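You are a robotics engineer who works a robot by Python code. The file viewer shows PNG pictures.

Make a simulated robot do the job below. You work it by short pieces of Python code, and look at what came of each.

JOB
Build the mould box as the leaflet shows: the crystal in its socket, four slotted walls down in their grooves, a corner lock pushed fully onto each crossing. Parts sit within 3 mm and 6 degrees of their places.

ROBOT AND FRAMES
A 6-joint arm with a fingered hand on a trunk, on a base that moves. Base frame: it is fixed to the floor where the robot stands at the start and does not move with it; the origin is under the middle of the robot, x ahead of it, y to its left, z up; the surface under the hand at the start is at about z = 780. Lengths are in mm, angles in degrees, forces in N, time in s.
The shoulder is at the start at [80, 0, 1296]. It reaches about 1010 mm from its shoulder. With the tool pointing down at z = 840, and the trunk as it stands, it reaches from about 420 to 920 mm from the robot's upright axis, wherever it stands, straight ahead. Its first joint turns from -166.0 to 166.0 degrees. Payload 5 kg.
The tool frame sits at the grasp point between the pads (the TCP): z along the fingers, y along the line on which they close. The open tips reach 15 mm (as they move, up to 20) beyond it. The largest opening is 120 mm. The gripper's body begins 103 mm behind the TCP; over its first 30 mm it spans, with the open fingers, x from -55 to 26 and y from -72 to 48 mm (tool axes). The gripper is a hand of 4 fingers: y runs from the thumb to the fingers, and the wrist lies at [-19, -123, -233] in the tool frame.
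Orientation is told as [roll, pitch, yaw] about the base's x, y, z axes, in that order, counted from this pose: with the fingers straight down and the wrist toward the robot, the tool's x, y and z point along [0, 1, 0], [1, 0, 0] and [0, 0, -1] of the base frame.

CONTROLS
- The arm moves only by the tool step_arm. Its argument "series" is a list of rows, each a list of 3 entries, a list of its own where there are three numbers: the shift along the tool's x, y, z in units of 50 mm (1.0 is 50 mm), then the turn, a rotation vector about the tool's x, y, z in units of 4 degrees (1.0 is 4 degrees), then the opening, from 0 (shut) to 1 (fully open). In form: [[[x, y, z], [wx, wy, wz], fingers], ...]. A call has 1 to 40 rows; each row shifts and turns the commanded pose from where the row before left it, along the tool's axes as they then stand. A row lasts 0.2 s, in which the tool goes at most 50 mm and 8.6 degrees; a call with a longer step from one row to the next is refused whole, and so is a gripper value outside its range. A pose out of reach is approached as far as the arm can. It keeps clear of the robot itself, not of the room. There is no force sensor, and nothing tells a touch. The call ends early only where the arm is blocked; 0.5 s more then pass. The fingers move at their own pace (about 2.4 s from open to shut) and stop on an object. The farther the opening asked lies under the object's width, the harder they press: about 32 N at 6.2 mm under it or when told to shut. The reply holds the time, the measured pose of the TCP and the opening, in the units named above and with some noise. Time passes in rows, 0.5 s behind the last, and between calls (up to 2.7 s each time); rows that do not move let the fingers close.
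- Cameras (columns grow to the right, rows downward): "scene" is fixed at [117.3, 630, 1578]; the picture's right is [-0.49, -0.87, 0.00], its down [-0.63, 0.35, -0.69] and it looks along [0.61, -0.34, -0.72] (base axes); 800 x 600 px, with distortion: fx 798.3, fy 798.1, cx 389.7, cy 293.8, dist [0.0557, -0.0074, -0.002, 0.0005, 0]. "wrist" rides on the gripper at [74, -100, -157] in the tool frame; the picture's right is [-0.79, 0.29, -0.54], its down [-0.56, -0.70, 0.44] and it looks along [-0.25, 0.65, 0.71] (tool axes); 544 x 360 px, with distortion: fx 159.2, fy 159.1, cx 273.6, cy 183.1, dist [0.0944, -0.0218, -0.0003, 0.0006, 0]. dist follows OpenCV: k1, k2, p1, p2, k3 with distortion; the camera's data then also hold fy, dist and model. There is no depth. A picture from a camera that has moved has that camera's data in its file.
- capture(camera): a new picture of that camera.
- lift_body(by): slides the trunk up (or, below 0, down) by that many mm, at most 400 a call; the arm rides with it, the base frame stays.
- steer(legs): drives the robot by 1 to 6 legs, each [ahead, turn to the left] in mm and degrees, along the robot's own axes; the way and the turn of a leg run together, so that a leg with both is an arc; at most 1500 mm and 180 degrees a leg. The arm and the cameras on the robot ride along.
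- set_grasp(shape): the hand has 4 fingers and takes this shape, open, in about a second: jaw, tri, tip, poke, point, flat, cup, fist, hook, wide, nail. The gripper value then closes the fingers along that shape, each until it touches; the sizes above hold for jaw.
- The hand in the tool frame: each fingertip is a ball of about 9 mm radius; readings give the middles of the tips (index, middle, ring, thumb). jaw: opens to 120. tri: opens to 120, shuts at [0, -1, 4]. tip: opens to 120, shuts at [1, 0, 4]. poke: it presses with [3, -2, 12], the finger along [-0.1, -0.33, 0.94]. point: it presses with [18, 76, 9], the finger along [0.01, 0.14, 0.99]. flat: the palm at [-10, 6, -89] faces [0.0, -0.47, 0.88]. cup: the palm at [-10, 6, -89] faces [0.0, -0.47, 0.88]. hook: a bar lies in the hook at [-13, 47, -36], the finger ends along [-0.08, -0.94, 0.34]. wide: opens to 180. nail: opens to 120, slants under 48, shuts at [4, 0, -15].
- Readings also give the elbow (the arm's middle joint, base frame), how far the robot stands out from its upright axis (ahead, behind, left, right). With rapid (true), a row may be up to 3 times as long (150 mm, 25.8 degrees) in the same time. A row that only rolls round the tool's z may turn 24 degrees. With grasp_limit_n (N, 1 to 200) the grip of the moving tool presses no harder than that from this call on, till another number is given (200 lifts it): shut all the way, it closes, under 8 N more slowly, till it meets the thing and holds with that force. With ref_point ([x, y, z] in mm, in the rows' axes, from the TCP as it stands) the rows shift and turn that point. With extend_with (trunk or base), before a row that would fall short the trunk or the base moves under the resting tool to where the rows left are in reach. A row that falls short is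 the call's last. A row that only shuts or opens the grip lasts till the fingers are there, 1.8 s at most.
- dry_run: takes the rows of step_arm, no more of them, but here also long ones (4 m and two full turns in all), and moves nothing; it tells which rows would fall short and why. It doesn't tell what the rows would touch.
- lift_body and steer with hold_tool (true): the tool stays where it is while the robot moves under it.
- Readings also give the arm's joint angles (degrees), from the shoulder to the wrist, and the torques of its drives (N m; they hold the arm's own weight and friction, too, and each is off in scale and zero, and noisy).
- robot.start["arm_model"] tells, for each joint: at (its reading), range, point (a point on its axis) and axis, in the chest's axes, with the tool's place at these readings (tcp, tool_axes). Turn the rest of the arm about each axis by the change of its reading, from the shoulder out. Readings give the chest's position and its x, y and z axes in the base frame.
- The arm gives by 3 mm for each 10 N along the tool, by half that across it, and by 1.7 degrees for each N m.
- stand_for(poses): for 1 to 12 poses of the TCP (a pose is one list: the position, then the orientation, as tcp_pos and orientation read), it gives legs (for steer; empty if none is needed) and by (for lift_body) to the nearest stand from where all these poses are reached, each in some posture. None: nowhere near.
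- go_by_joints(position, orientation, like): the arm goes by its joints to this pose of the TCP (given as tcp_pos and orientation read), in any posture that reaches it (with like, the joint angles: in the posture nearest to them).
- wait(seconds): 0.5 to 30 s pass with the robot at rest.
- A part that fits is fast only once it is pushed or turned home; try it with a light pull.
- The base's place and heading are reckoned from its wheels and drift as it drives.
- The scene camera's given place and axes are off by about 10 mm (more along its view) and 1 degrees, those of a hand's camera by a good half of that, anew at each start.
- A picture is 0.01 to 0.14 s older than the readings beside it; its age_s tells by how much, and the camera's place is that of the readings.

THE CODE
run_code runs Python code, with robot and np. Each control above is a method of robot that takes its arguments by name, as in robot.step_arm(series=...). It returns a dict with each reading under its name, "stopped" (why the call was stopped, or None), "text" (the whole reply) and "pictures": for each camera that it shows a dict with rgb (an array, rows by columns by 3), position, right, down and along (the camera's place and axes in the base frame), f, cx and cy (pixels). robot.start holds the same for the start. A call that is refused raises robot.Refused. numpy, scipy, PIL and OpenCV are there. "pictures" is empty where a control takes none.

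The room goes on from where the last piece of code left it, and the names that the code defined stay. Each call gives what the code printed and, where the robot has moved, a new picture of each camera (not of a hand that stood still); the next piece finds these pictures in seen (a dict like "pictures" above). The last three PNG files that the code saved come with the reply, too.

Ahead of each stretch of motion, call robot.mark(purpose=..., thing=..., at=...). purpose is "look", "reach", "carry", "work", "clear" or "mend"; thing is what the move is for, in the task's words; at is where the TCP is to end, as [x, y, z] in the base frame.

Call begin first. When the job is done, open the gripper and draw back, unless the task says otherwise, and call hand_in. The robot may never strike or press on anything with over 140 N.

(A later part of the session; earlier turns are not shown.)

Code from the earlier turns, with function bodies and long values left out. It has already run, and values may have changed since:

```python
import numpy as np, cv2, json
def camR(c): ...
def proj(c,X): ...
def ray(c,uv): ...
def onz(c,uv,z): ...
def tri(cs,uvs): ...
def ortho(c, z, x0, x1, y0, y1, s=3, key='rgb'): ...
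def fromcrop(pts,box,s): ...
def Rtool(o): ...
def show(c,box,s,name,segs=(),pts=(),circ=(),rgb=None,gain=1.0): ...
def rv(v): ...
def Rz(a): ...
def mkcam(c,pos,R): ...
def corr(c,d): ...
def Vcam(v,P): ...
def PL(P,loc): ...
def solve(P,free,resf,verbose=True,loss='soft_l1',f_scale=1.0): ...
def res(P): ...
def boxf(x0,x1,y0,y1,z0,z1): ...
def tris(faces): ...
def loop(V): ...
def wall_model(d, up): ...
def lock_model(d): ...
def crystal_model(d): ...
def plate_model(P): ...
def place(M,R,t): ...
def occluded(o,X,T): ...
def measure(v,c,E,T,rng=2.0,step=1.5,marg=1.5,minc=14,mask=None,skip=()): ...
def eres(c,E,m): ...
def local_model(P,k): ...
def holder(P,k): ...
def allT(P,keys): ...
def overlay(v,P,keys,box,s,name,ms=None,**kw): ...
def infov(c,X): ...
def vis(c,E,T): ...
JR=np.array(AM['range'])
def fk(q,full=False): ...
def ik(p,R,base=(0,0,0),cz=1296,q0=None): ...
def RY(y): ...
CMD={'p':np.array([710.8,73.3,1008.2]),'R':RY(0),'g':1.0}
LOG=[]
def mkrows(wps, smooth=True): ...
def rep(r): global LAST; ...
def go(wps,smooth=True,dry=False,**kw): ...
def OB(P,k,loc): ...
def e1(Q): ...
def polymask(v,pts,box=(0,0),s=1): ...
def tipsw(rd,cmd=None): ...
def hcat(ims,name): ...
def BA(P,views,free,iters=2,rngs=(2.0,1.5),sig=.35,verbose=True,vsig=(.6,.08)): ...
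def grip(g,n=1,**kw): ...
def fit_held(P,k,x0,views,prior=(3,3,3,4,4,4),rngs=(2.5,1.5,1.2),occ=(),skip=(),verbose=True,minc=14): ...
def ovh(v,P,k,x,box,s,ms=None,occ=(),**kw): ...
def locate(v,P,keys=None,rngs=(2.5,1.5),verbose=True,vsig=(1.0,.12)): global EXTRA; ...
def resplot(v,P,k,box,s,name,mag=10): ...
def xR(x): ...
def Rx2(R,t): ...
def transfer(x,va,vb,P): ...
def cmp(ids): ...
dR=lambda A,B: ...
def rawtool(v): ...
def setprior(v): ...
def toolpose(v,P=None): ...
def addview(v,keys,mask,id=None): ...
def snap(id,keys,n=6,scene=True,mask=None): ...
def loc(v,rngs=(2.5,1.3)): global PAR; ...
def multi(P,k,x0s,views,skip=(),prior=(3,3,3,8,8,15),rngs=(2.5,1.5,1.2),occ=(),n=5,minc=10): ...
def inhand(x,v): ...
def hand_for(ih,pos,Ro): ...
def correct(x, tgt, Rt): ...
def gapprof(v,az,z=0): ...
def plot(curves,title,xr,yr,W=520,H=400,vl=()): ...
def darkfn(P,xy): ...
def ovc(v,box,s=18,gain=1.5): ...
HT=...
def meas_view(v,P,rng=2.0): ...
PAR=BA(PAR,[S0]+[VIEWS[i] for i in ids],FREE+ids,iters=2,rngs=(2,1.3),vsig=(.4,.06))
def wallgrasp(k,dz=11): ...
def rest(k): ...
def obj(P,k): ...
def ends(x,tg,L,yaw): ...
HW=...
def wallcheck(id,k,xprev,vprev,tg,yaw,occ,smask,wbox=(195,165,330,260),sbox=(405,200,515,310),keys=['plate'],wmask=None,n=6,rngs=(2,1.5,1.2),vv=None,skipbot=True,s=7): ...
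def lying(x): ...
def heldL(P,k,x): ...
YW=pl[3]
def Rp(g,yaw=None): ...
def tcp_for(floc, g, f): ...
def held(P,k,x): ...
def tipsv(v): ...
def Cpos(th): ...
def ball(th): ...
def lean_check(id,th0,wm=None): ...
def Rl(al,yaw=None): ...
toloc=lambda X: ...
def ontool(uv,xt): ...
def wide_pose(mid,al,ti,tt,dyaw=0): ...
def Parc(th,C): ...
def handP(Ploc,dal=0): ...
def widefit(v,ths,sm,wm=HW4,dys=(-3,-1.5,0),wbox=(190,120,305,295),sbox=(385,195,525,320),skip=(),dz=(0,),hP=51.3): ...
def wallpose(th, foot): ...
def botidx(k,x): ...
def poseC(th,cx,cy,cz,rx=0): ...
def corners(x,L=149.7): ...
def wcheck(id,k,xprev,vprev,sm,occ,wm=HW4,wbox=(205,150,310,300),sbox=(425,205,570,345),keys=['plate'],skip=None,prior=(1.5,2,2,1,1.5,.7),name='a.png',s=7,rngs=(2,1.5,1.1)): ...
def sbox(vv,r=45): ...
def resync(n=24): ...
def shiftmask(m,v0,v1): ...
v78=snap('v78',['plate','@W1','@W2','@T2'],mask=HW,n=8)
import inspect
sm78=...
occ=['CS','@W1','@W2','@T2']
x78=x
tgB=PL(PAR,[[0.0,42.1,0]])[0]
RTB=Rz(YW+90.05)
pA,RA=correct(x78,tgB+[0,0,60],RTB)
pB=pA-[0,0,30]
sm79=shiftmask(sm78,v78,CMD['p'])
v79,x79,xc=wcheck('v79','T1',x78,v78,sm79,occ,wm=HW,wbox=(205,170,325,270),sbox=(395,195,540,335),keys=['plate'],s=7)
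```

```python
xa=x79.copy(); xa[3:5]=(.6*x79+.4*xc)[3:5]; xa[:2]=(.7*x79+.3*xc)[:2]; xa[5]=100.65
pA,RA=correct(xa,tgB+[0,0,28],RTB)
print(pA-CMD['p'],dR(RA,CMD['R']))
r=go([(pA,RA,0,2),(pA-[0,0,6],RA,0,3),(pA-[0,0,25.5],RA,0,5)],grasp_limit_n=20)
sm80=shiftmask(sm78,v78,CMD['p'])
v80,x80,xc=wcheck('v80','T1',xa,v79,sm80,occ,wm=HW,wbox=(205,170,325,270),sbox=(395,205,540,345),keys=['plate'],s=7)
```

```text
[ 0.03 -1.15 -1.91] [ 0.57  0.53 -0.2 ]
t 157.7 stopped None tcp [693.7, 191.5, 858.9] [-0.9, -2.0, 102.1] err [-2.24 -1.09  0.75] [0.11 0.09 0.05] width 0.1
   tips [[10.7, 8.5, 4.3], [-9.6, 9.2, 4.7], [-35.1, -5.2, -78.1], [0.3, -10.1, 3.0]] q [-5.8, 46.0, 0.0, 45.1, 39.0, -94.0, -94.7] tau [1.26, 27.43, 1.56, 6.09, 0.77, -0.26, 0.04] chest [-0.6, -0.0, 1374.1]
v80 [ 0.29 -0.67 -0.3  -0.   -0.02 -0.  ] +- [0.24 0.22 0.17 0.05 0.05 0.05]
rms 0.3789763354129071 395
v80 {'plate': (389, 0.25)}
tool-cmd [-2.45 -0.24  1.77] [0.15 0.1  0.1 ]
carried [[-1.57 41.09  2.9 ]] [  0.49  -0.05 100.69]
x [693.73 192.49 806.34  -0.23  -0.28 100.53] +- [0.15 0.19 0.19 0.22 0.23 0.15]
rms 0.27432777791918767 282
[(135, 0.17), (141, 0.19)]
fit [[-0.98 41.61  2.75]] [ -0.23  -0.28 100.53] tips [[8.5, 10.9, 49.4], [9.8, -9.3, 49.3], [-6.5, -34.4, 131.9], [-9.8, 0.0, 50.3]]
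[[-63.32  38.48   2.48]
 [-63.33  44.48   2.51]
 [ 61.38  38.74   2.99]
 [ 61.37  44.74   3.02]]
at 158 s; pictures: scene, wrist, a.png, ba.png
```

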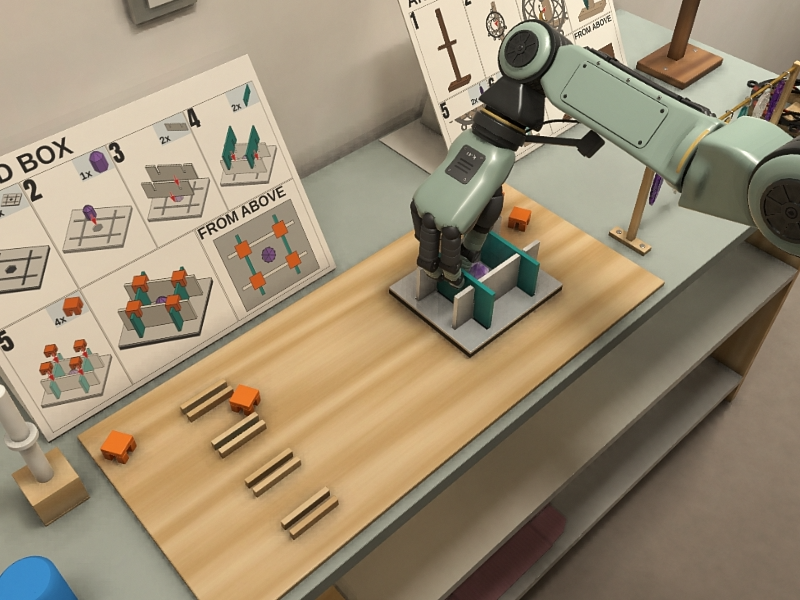

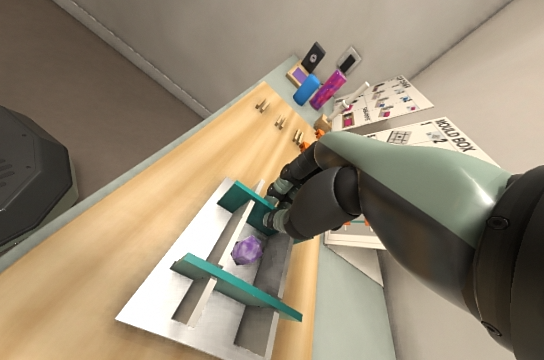

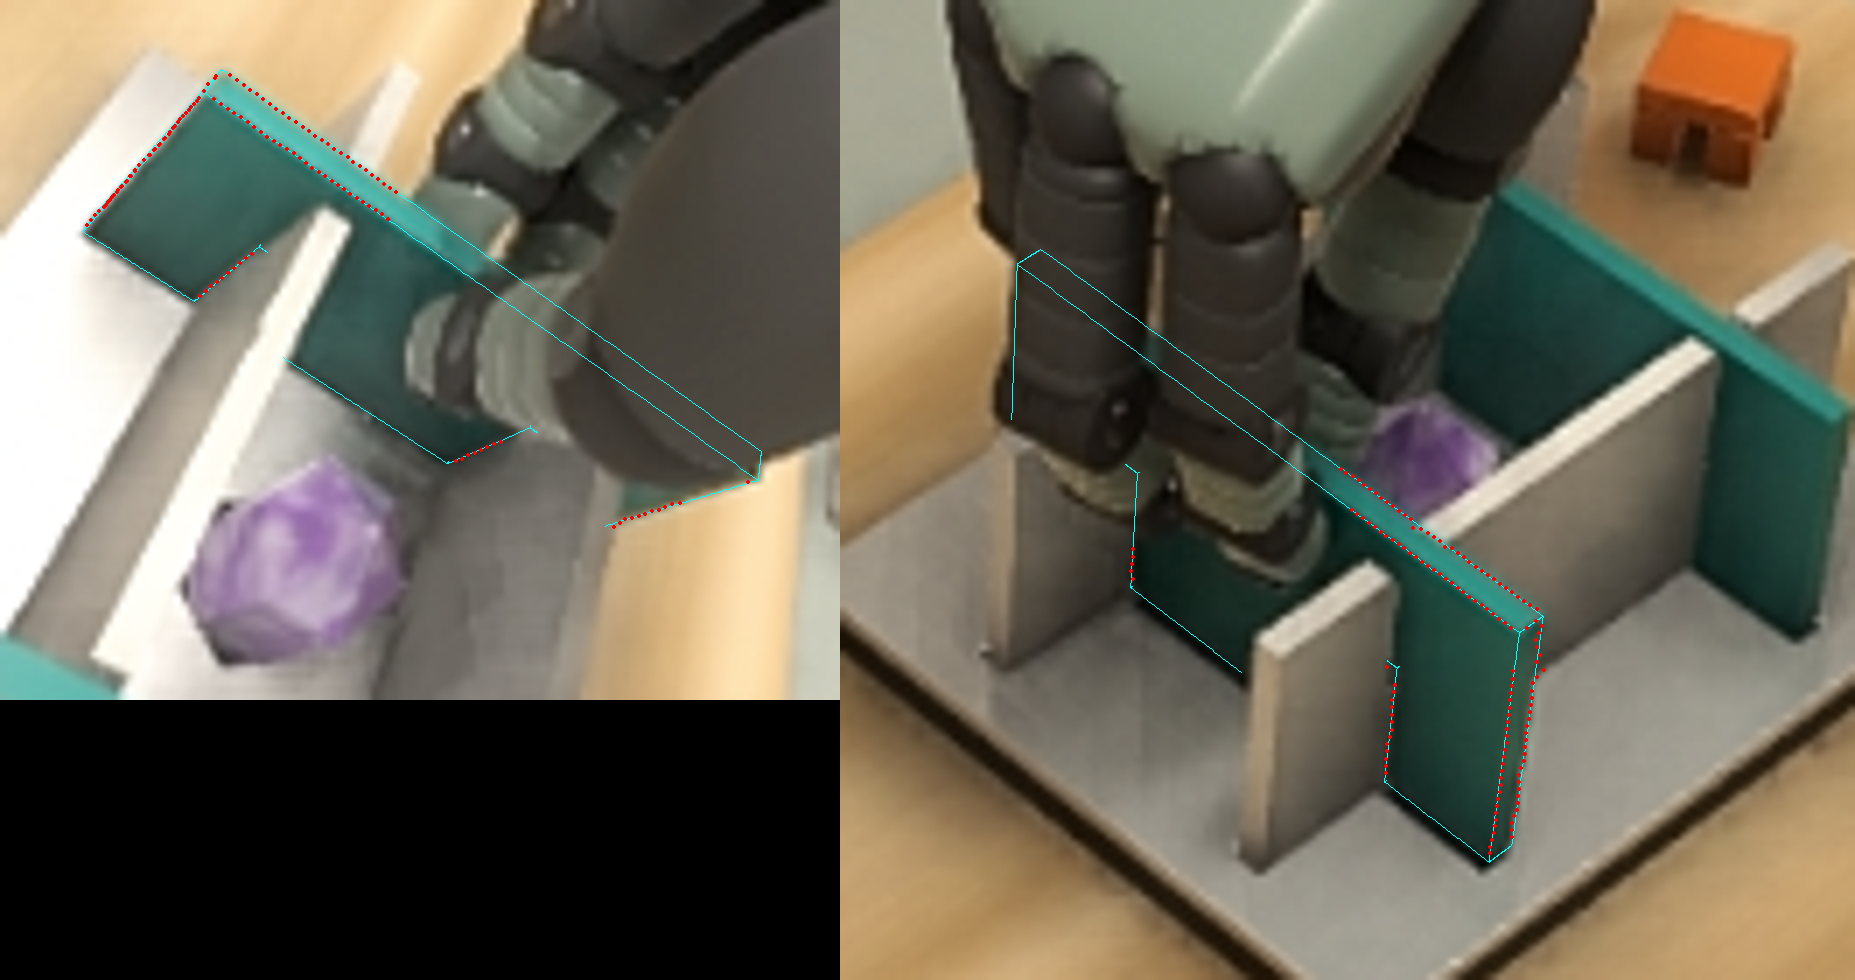

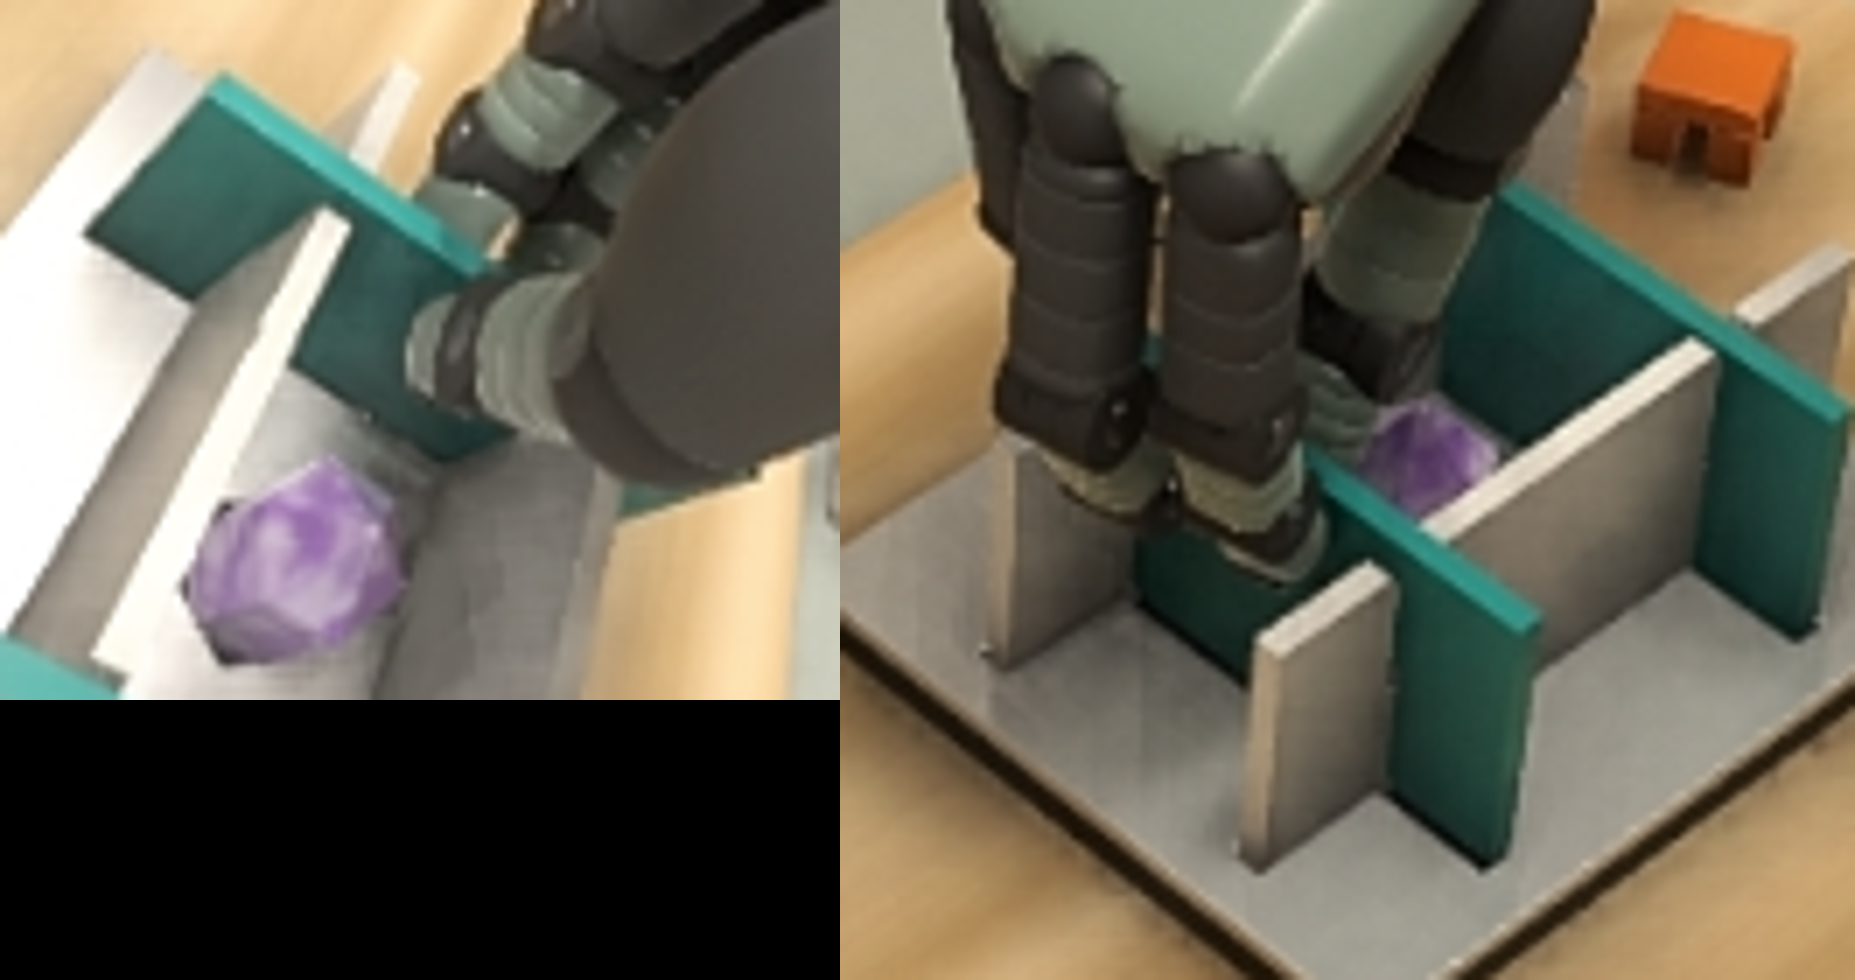

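```python
dl=Rz(YW)@np.array([1.35,0.8,0])
p1=CMD['p']+dl
robot.mark(purpose='work',thing='second teal slotted wall',at=[round(float(a),1) for a in p1-[0,0,7.4]])
r=go([(p1-[0,0,0.6],None,0,2),(p1-[0,0,7.4],None,0,5)],grasp_limit_n=20)
sm81=shiftmask(sm78,v78,CMD['p'])
v81,x81,xc=wcheck('v81','T1',x80,v80,sm81,occ,wm=HW,wbox=(205,170,325,270),sbox=(395,205,540,345),keys=['plate'],s=7)
```

```text
t 159.4 stopped None tcp [695.2, 193.7, 853.4] [-0.9, -2.0, 102.1] err [-1.92  0.08  2.65] [0.11 0.09 0.05] width 0.1
   tips [[10.7, 8.5, 4.3], [-9.6, 9.2, 4.7], [-35.1, -5.2, -78.1], [0.3, -10.1, 3.0]] q [-6.0, 46.7, 0.0, 42.5, 38.9, -92.6, -95.7] tau [-0.14, 27.71, 1.94, 5.79, 0.89, 0.6, -0.16] chest [-0.5, -1.6, 1375.5]
v81 [ 1.03 -1.04 -0.38  0.04  0.02 -0.06] +- [0.24 0.22 0.16 0.05 0.05 0.05]
rms 0.4218655058987622 408
v81 {'plate': (402, 0.26)}
tool-cmd [-2.23  0.42  3.91] [0.22 0.06 0.08]
carried [[ 0.75 43.08 -2.5 ]] [ -0.28  -0.34 100.5 ]
x [694.8  193.45 801.23  -0.1    0.45 100.67] +- [0.16 0.21 0.2  0.23 0.24 0.17]
rms 0.32656837337519357 274
[(130, 0.24), (138, 0.2)]
fit [[ 0.24 42.36 -2.36]] [ -0.1    0.45 100.67] tips [[8.6, 10.6, 49.4], [9.8, -9.7, 49.3], [-7.7, -34.4, 131.7], [-9.8, -0.3, 50.0]]
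[[-62.09  39.07  -2.45]
 [-62.12  45.07  -2.49]
 [ 62.61  39.65  -2.23]
 [ 62.58  45.65  -2.27]]
at 159 s; pictures: scene, wrist, a.png, ba.png
```

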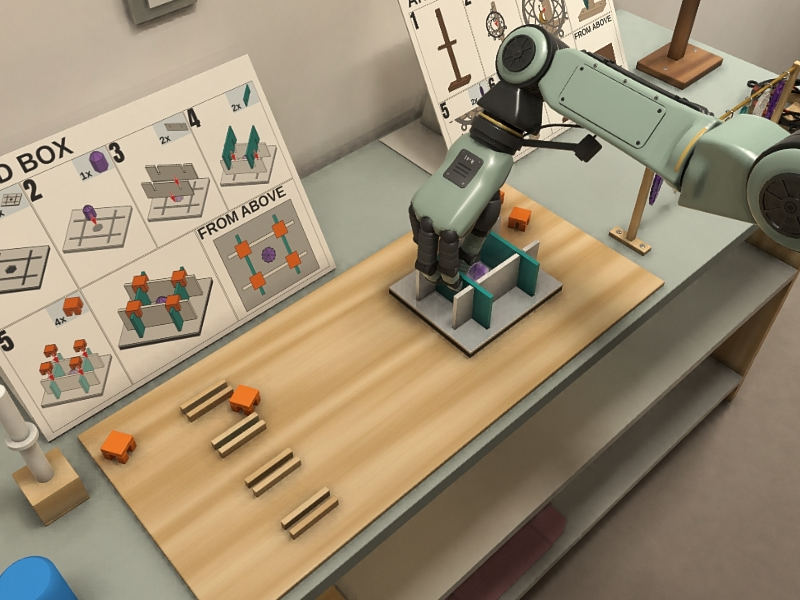

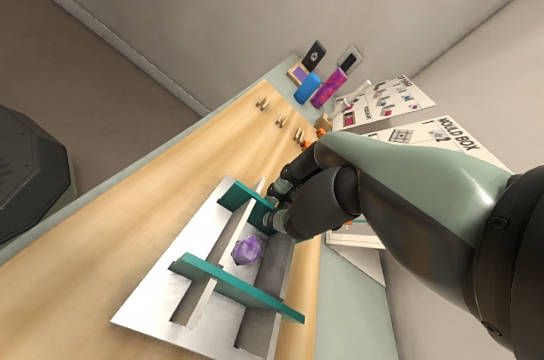

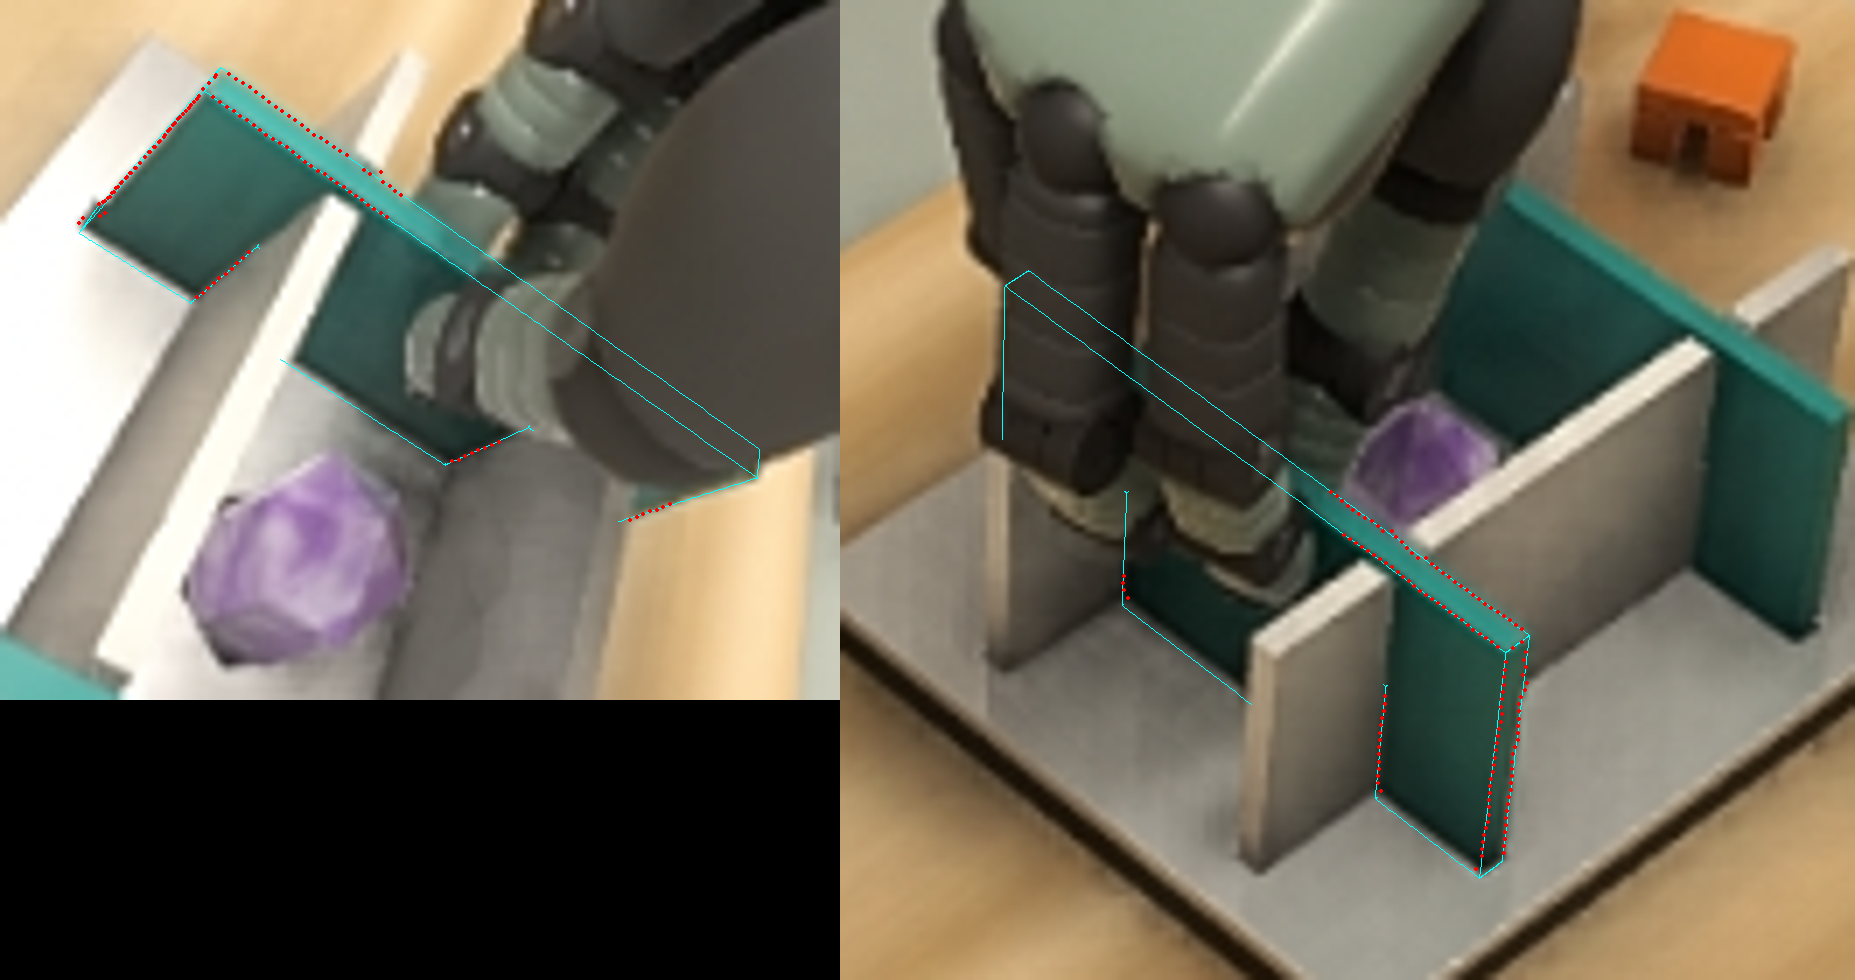

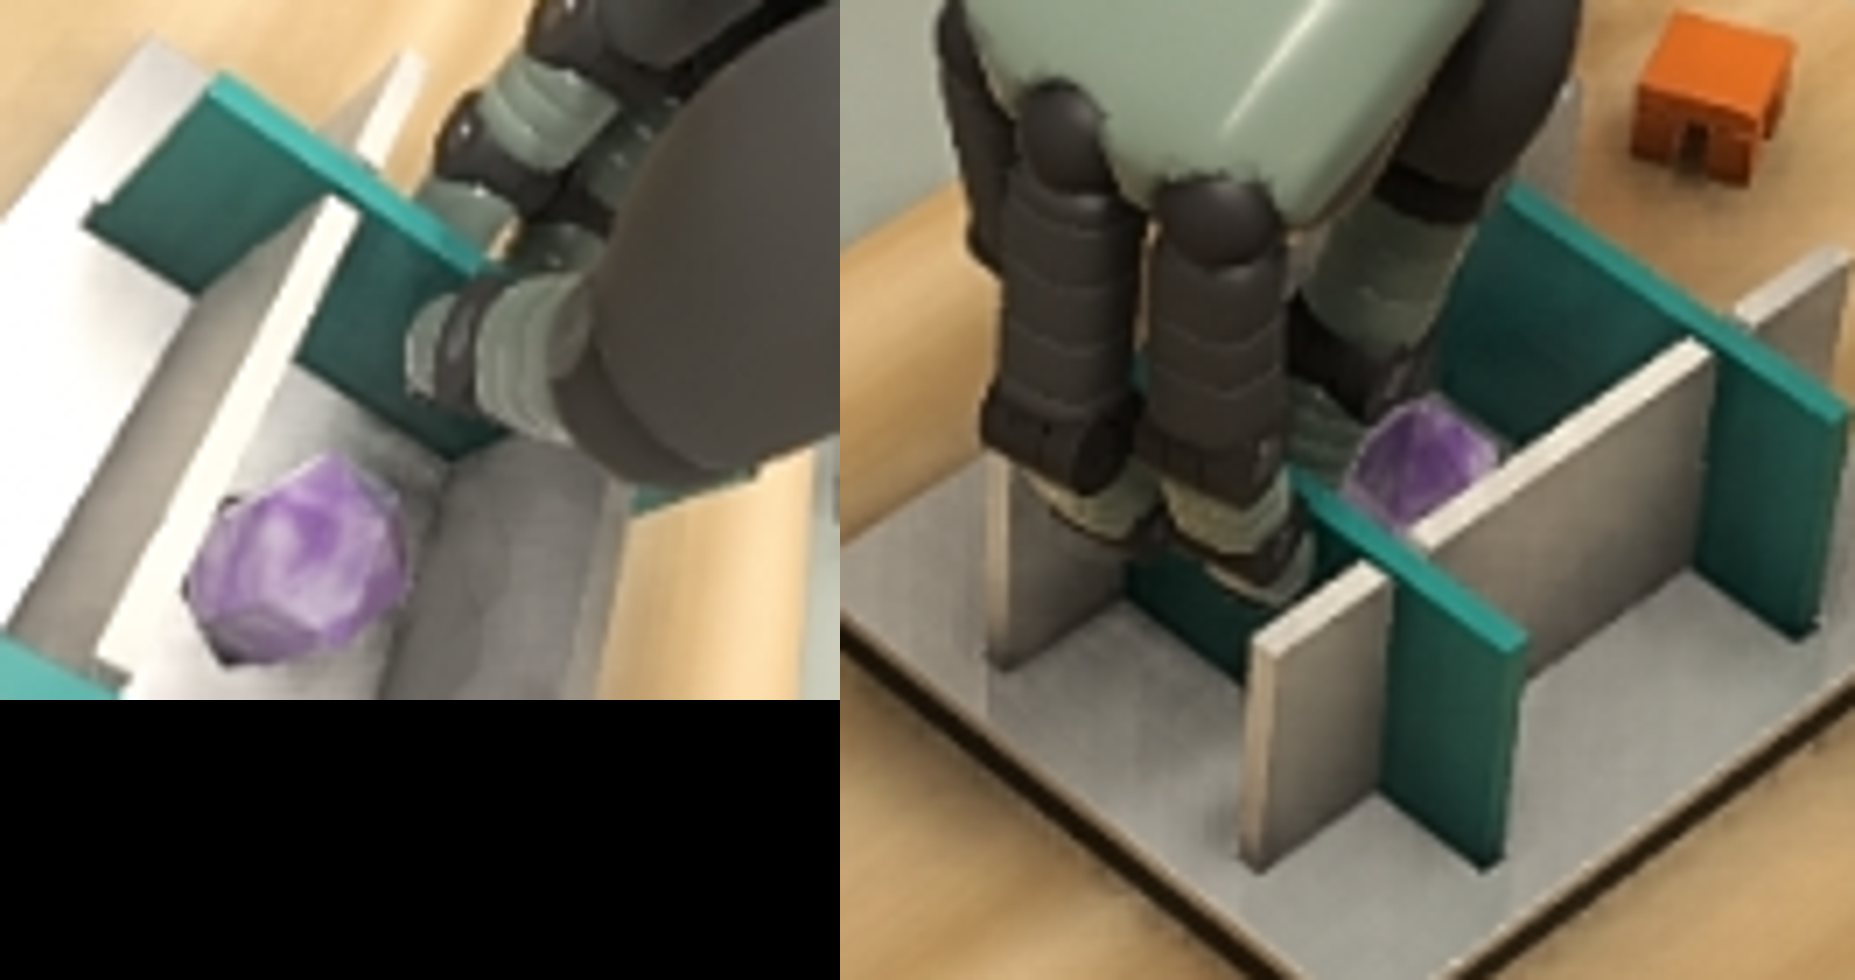

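```python
p1=CMD['p']+Rz(YW)@np.array([0,-0.2,0])-[0,0,3.2]
robot.mark(purpose='work',thing='second teal slotted wall',at=[round(float(a),1) for a in p1])
r=go([(p1,None,0,2)],grasp_limit_n=20)
sm82=shiftmask(sm78,v78,CMD['p'])
v82,x82,xc=wcheck('v82','T1',x81,v81,sm82,occ,wm=HW,wbox=(205,170,325,270),sbox=(395,205,540,345),keys=['plate'],s=7)
```

```text
t 160.2 stopped None tcp [695.4, 193.2, 852.9] [-1.1, -2.1, 102.1] err [-1.76 -0.22  5.35] [ 0.25 -0.08  0.04] width 0.2
   tips [[10.7, 8.5, 4.3], [-9.6, 7.6, 5.0], [-35.1, -5.2, -78.1], [0.3, -10.1, 3.0]] q [-6.0, 47.0, 0.0, 41.8, 38.9, -92.2, -96.1] tau [0.44, 23.14, 2.23, 3.71, -0.09, 0.96, -0.38] chest [-2.3, -0.8, 1374.9]
v82 [ 1.09 -0.62 -1.01 -0.01  0.   -0.08] +- [0.24 0.22 0.16 0.05 0.05 0.05]
rms 0.44126694292812696 410
v82 {'plate': (404, 0.27)}
tool-cmd [-2.12  0.24  6.53] [ 0.27 -0.07  0.14]
carried [[ 0.45 41.98 -2.94]] [ -0.24   0.43 100.73]
x [694.71 193.54 800.84   0.02  -0.01 100.55] +- [0.17 0.22 0.21 0.23 0.25 0.17]
rms 0.33303588167820675 271
[(131, 0.25), (134, 0.22)]
fit [[ 0.17 42.46 -2.75]] [  0.02  -0.01 100.55] tips [[8.4, 10.5, 49.0], [8.1, -9.8, 48.7], [-7.1, -34.1, 131.8], [-9.9, -0.4, 49.9]]
[[-62.17  39.3   -2.74]
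 [-62.18  45.3   -2.73]
 [ 62.53  39.63  -2.77]
 [ 62.52  45.63  -2.77]]
at 160 s; pictures: scene, wrist, a.png, ba.png
```

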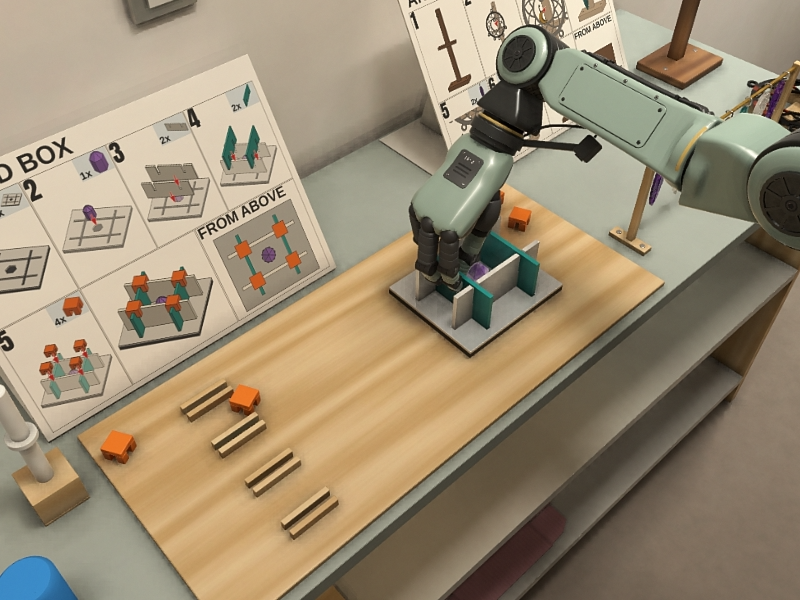

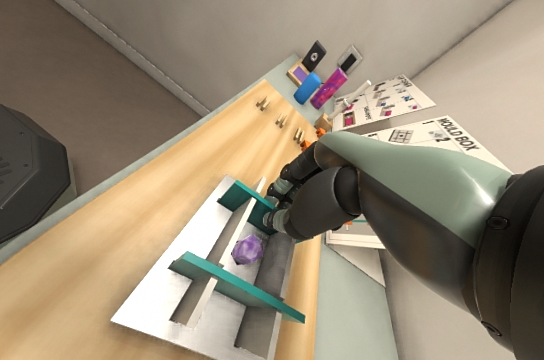

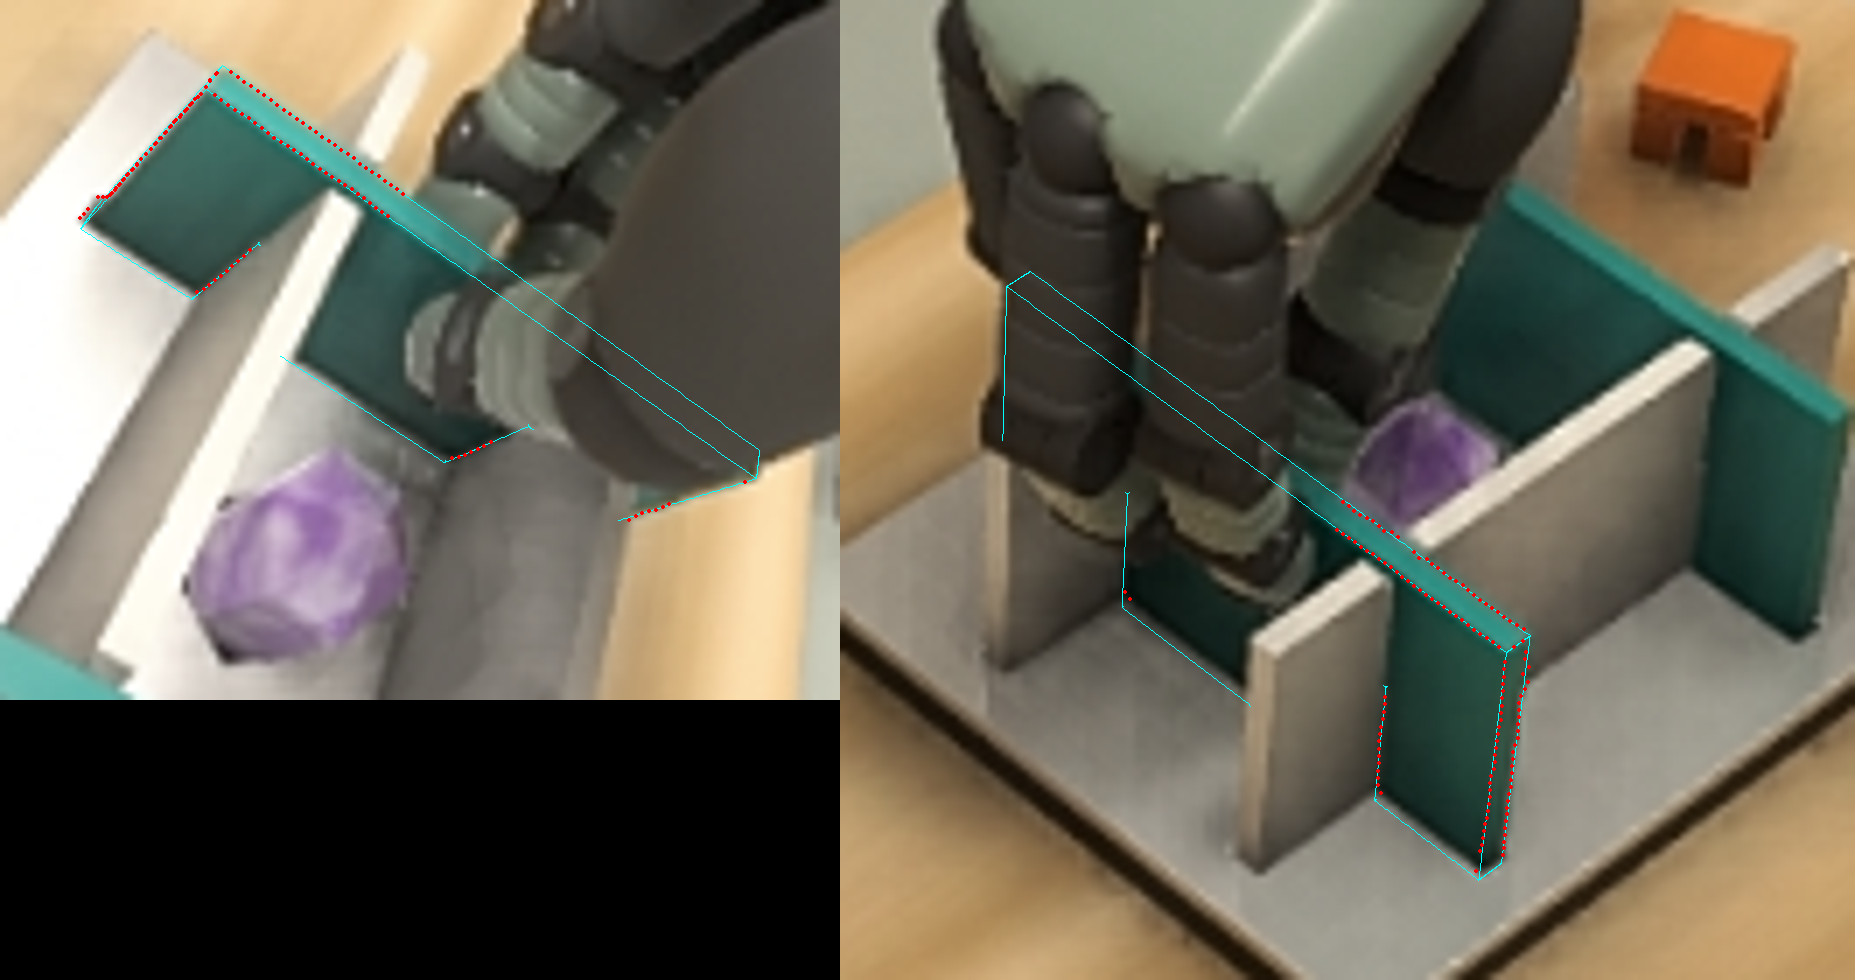

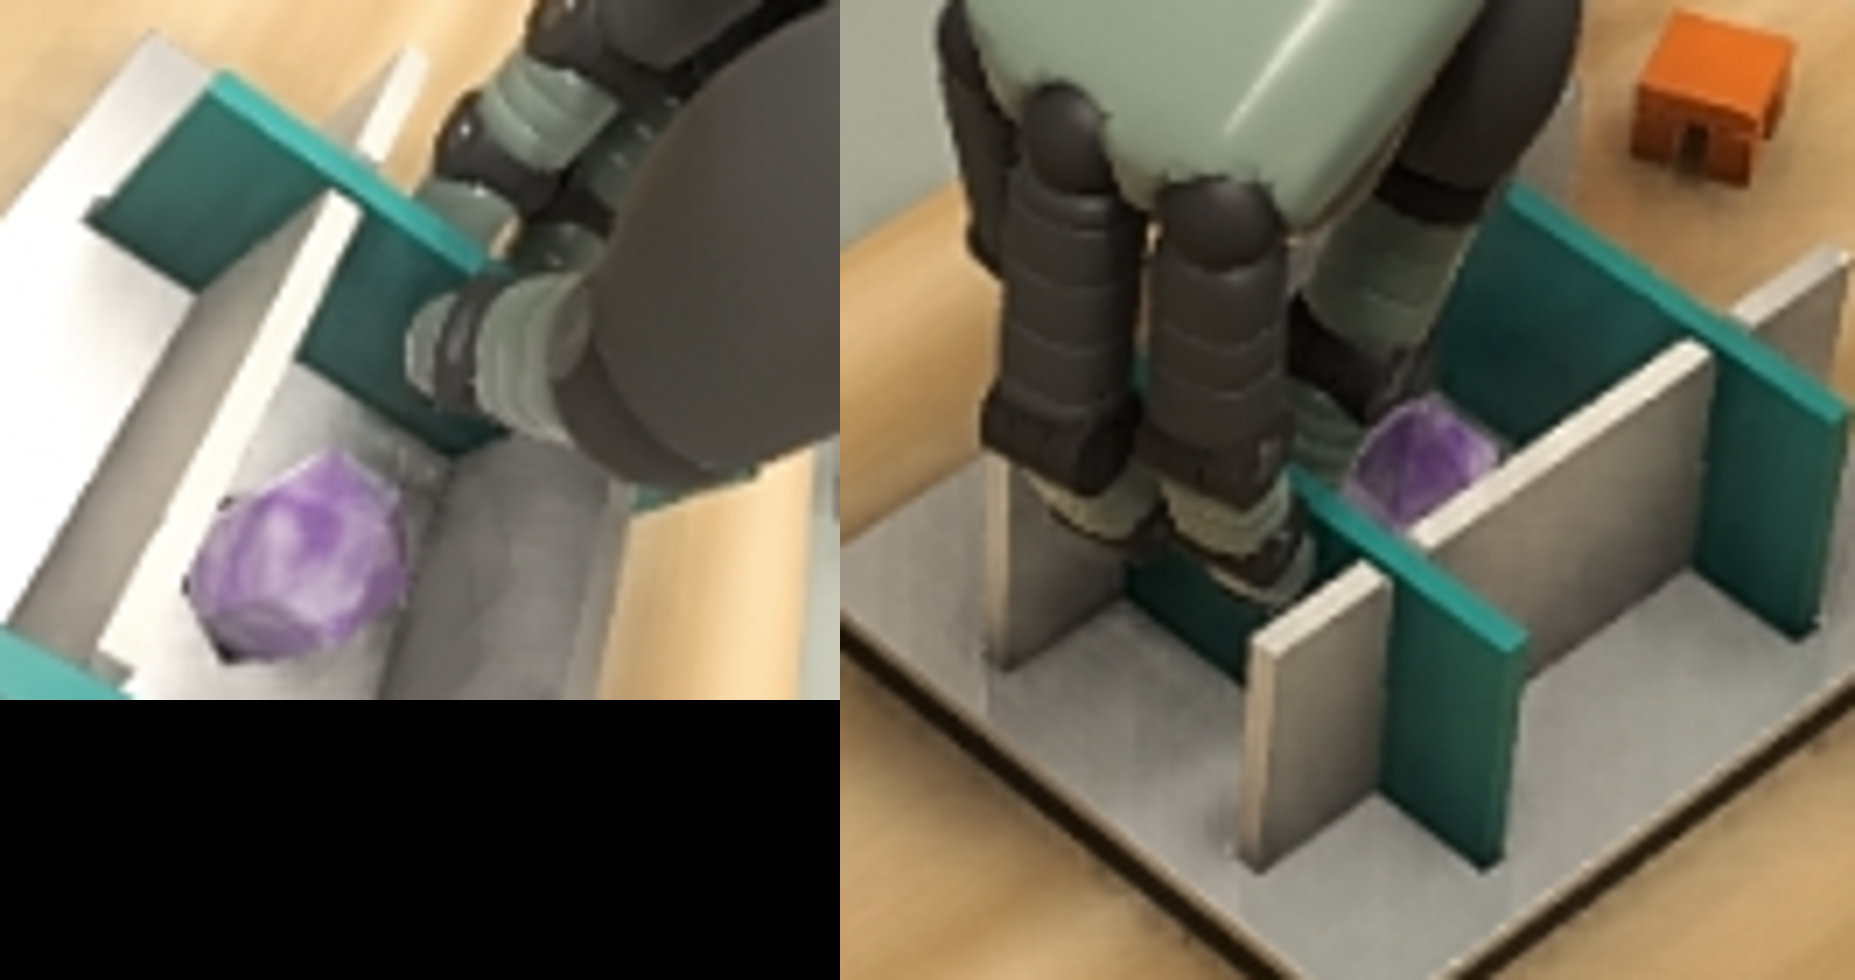

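```python
print(JR)
def RH(y,pitch=-2.3): return Rtool([0,pitch,y])
for k in ('LA','LB','LD'):
    for m in (-1,0,1):
        y=PAR[k][2]+90*m
        q,e=ik([PAR[k][0],PAR[k][1],811],RH(y),cz=1374); print(k,round(y,1),q.round(0),round(e,1))
XS={'FR':(32.9,-42),'NR':(-33,-42.1),'NL':(-33,42.2),'FL':(32.9,42.3)}
for k,l in XS.items():
    for m in (-1,0,1):
        q,e=ik(PL(PAR,[[l[0],l[1],80]])[0],RH(YW+90*m),cz=1374); print(k,YW+90*m,q.round(0),round(e,1))
show(v82['S'],(400,0,720,260),5,'a.png')
```

```text
[[-164.  164.]
 [ -66.  124.]
 [   0.    0.]
 [   2.  147.]
 [-164.  164.]
 [-115.  115.]
 [-172.  172.]]
LA -74.9 [-11.  59.   0.  12. -41. -69. 100.] 35.0
LA 15.1 [  3.  42.   0.  45.  15. -50. -23.] 0.0
LA 105.1 [   6.   62.    0.   12.   36.  -78. -119.] 100.8
LB -55.3 [-11.  38.   0.  52. -37. -75.  71.] 0.0
LB 34.7 [  7.  35.   0.  57.  28. -64. -48.] 0.0
LB 124.7 [   6.   61.    0.   12.   29.  -89. -134.] 84.5
LD -51.2 [-48.  60.   0.  12. -39. -73. 109.] 72.3
LD 38.8 [-37.  46.   0.  37.   2. -44.  -3.] 0.0
LD 128.8 [ -30.   61.    0.   12.   39.  -71. -110.] 99.5
FR -79.59730105293062 [ -21.   47.    0.   48.  -39. -100.   96.] 0.0
FR 10.402698947069382 [ -8.  26.   0.  86.   2. -72.  -3.] 0.0
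FR 100.40269894706938 [   1.   64.    0.   12.   39.  -86. -107.] 1.3
NR -79.59730105293062 [ -23.   34.    0.   71.  -41. -109.   90.] 0.0
NR 10.402698947069382 [ -7.  17.   0. 100.   2. -77.  -3.] 0.0
NR 100.40269894706938 [   2.   42.    0.   58.   40. -105.  -94.] 0.0
NL -79.59730105293062 [ -30.   38.    0.   63.  -40. -112.   98.] 0.0
NL 10.402698947069382 [-18.  17.   0.  99.  -5. -77.   7.] 0.0
NL 100.40269894706938 [  -6.   39.    0.   62.   40. -102.  -87.] 0.0
FL -79.59730105293062 [ -28.   53.    0.   36.  -38. -100.  105.] 0.0
FL 10.402698947069382 [-17.  26.   0.  85.  -4. -72.   6.] 0.0
FL 100.40269894706938 [ -6.  56.   0.  30.  39. -89. -96.] 0.0
at 160 s; pictures: a.png
```

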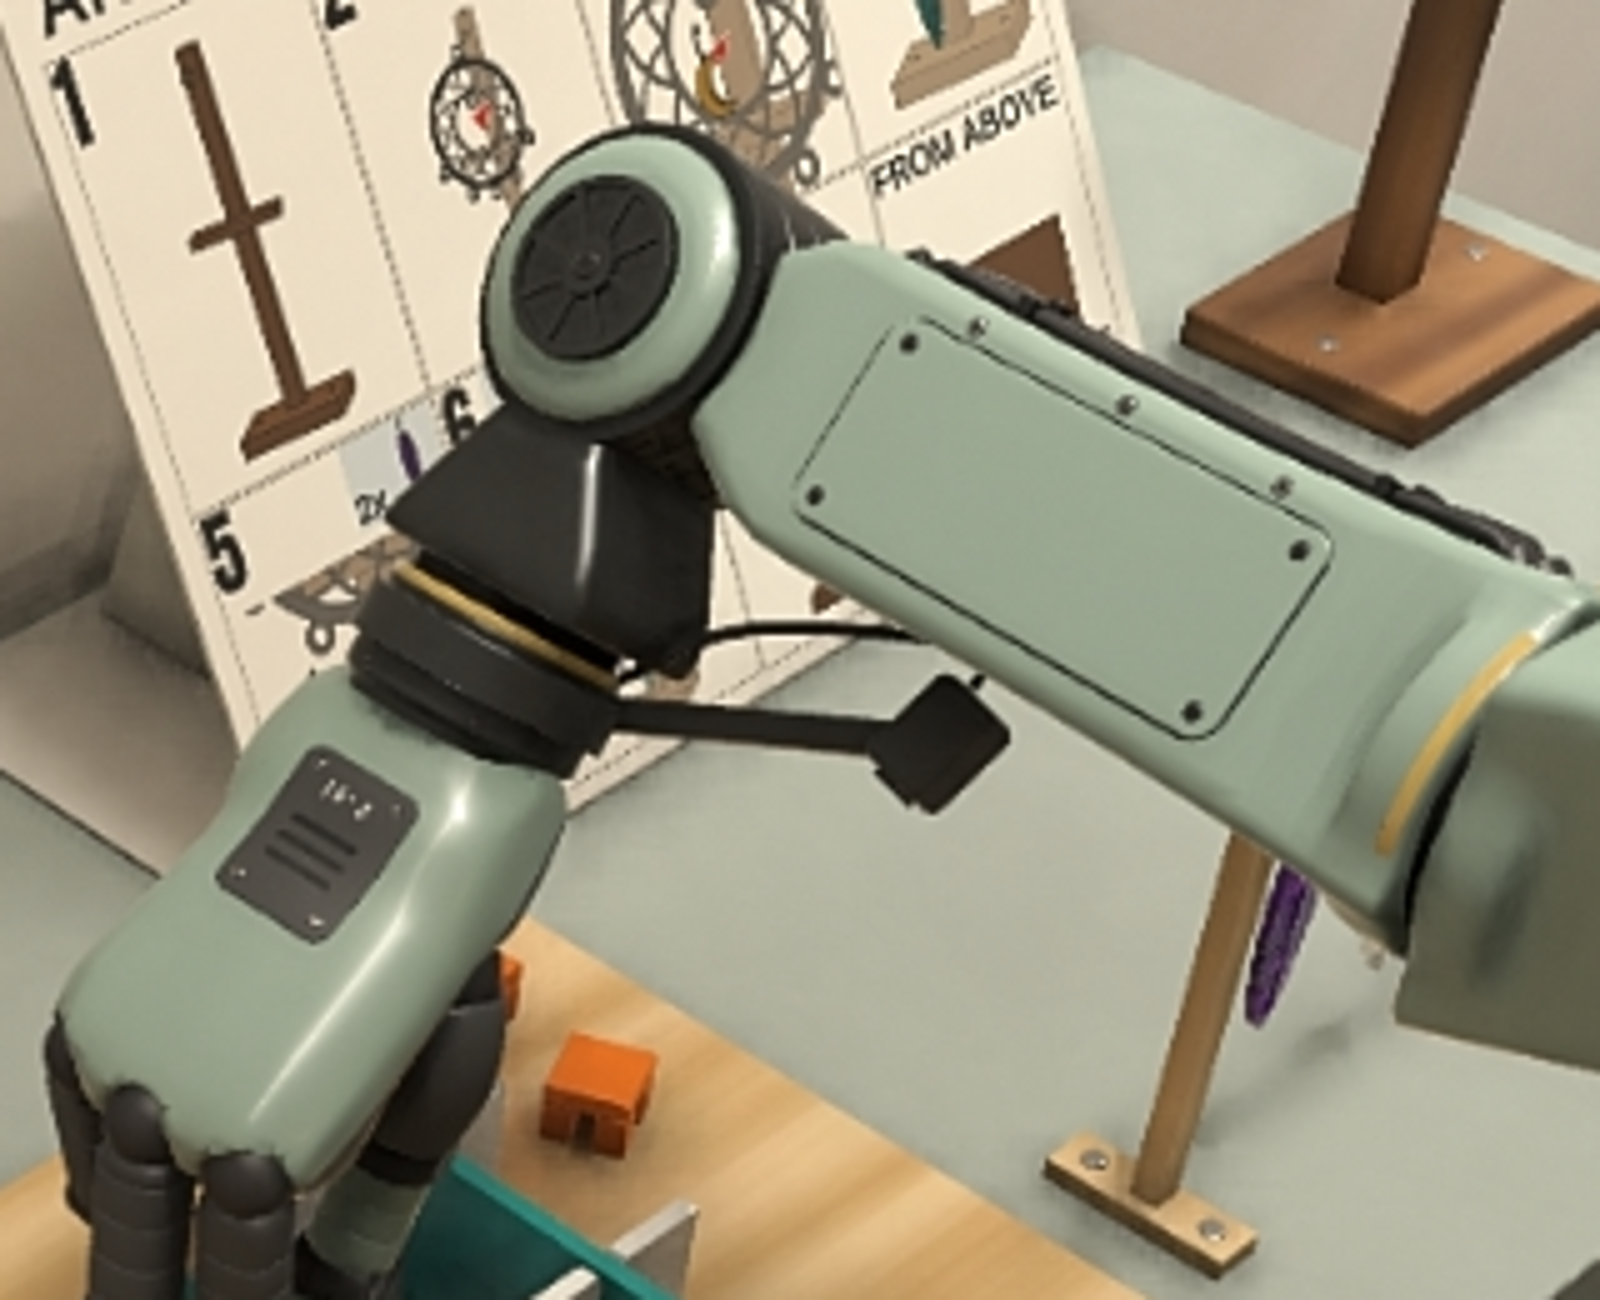

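```python
PAR['@T1']=np.r_[PL(PAR,[[0.17,42.3,-3.2]])[0],0,0,100.55]
p0=CMD['p'].copy()
robot.mark(purpose='clear',thing='second teal slotted wall',at=[round(float(a),1) for a in p0+[0,0,42]])
r=go([(p0+[0,0,1.5],None,.03,1),(p0+[0,0,3],None,.06,1),(None,None,.09,1),(None,None,.12,1),(p0+[0,0,42],None,.12,3)],grasp_limit_n=5)
RB=RH(PAR['LB'][2]); gB=np.r_[PAR['LB'][:2],810.2]
robot.mark(purpose='reach',thing='first corner lock',at=[round(float(a),1) for a in gB])
r=go([(np.array([762,62,897.]),RH(52),.26,7),(gB+[0,0,62],RB,.31,3),(gB+[0,0,32],RB,.31,2)])
v83=snap('v83',['plate','LA','LB'],mask=HT,n=8); v83['occ']=['plate','LA','LB','CS','@W1','@W2','@T1','@T2']; loc(v83)
hcat([overlay(v83,PAR,v83['occ'],(200,130,360,300),6,None,gain=1.2),overlay(v83['S'],PAR,v83['occ'],(400,160,570,340),6,None)],'a.png')
```

```text
t 162.7 stopped None tcp [695.6, 194.1, 889.2] [-0.8, -2.0, 102.1] err [-1.56  0.68 -0.35] [0.09 0.19 0.05] width 13.6
   tips [[11.3, 16.2, 5.1], [-11.0, 16.2, 5.4], [-33.1, -7.7, -66.4], [0.4, -17.2, 3.4]] q [-5.9, 46.1, 0.0, 50.1, 39.2, -97.9, -91.5] tau [0.06, 28.78, 2.3, 6.0, 1.26, -0.13, 0.08] chest [0.0, -1.4, 1375.0]
t 165.7 stopped None tcp [779.2, 19.0, 842.7] [0.5, -2.5, 34.7] err [-1.23 -0.17  0.5 ] [0.52 0.12 0.04] width 35.9
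   tips [[10.5, 28.4, 4.8], [-11.2, 27.5, 4.9], [-33.1, -7.7, -66.4], [-0.6, -28.5, 4.1]] q [7.1, 35.0, 0.0, 62.5, 27.4, -68.6, -45.2] tau [0.06, 26.53, 2.7, 7.64, 0.92, 0.99, 0.0] chest [-0.1, -1.5, 1375.0]
v83 [-0.89 -1.23 -0.15  0.01  0.03 -0.06] +- [0.19 0.23 0.17 0.05 0.05 0.04]
rms 0.4697309070261285 475
v83 {'plate': (437, 0.31), 'LB': (32, 0.45)}
tool-cmd [-1.25 -0.21  1.13] [0.47 0.01 0.16]
at 166 s; pictures: scene, wrist, a.png
```

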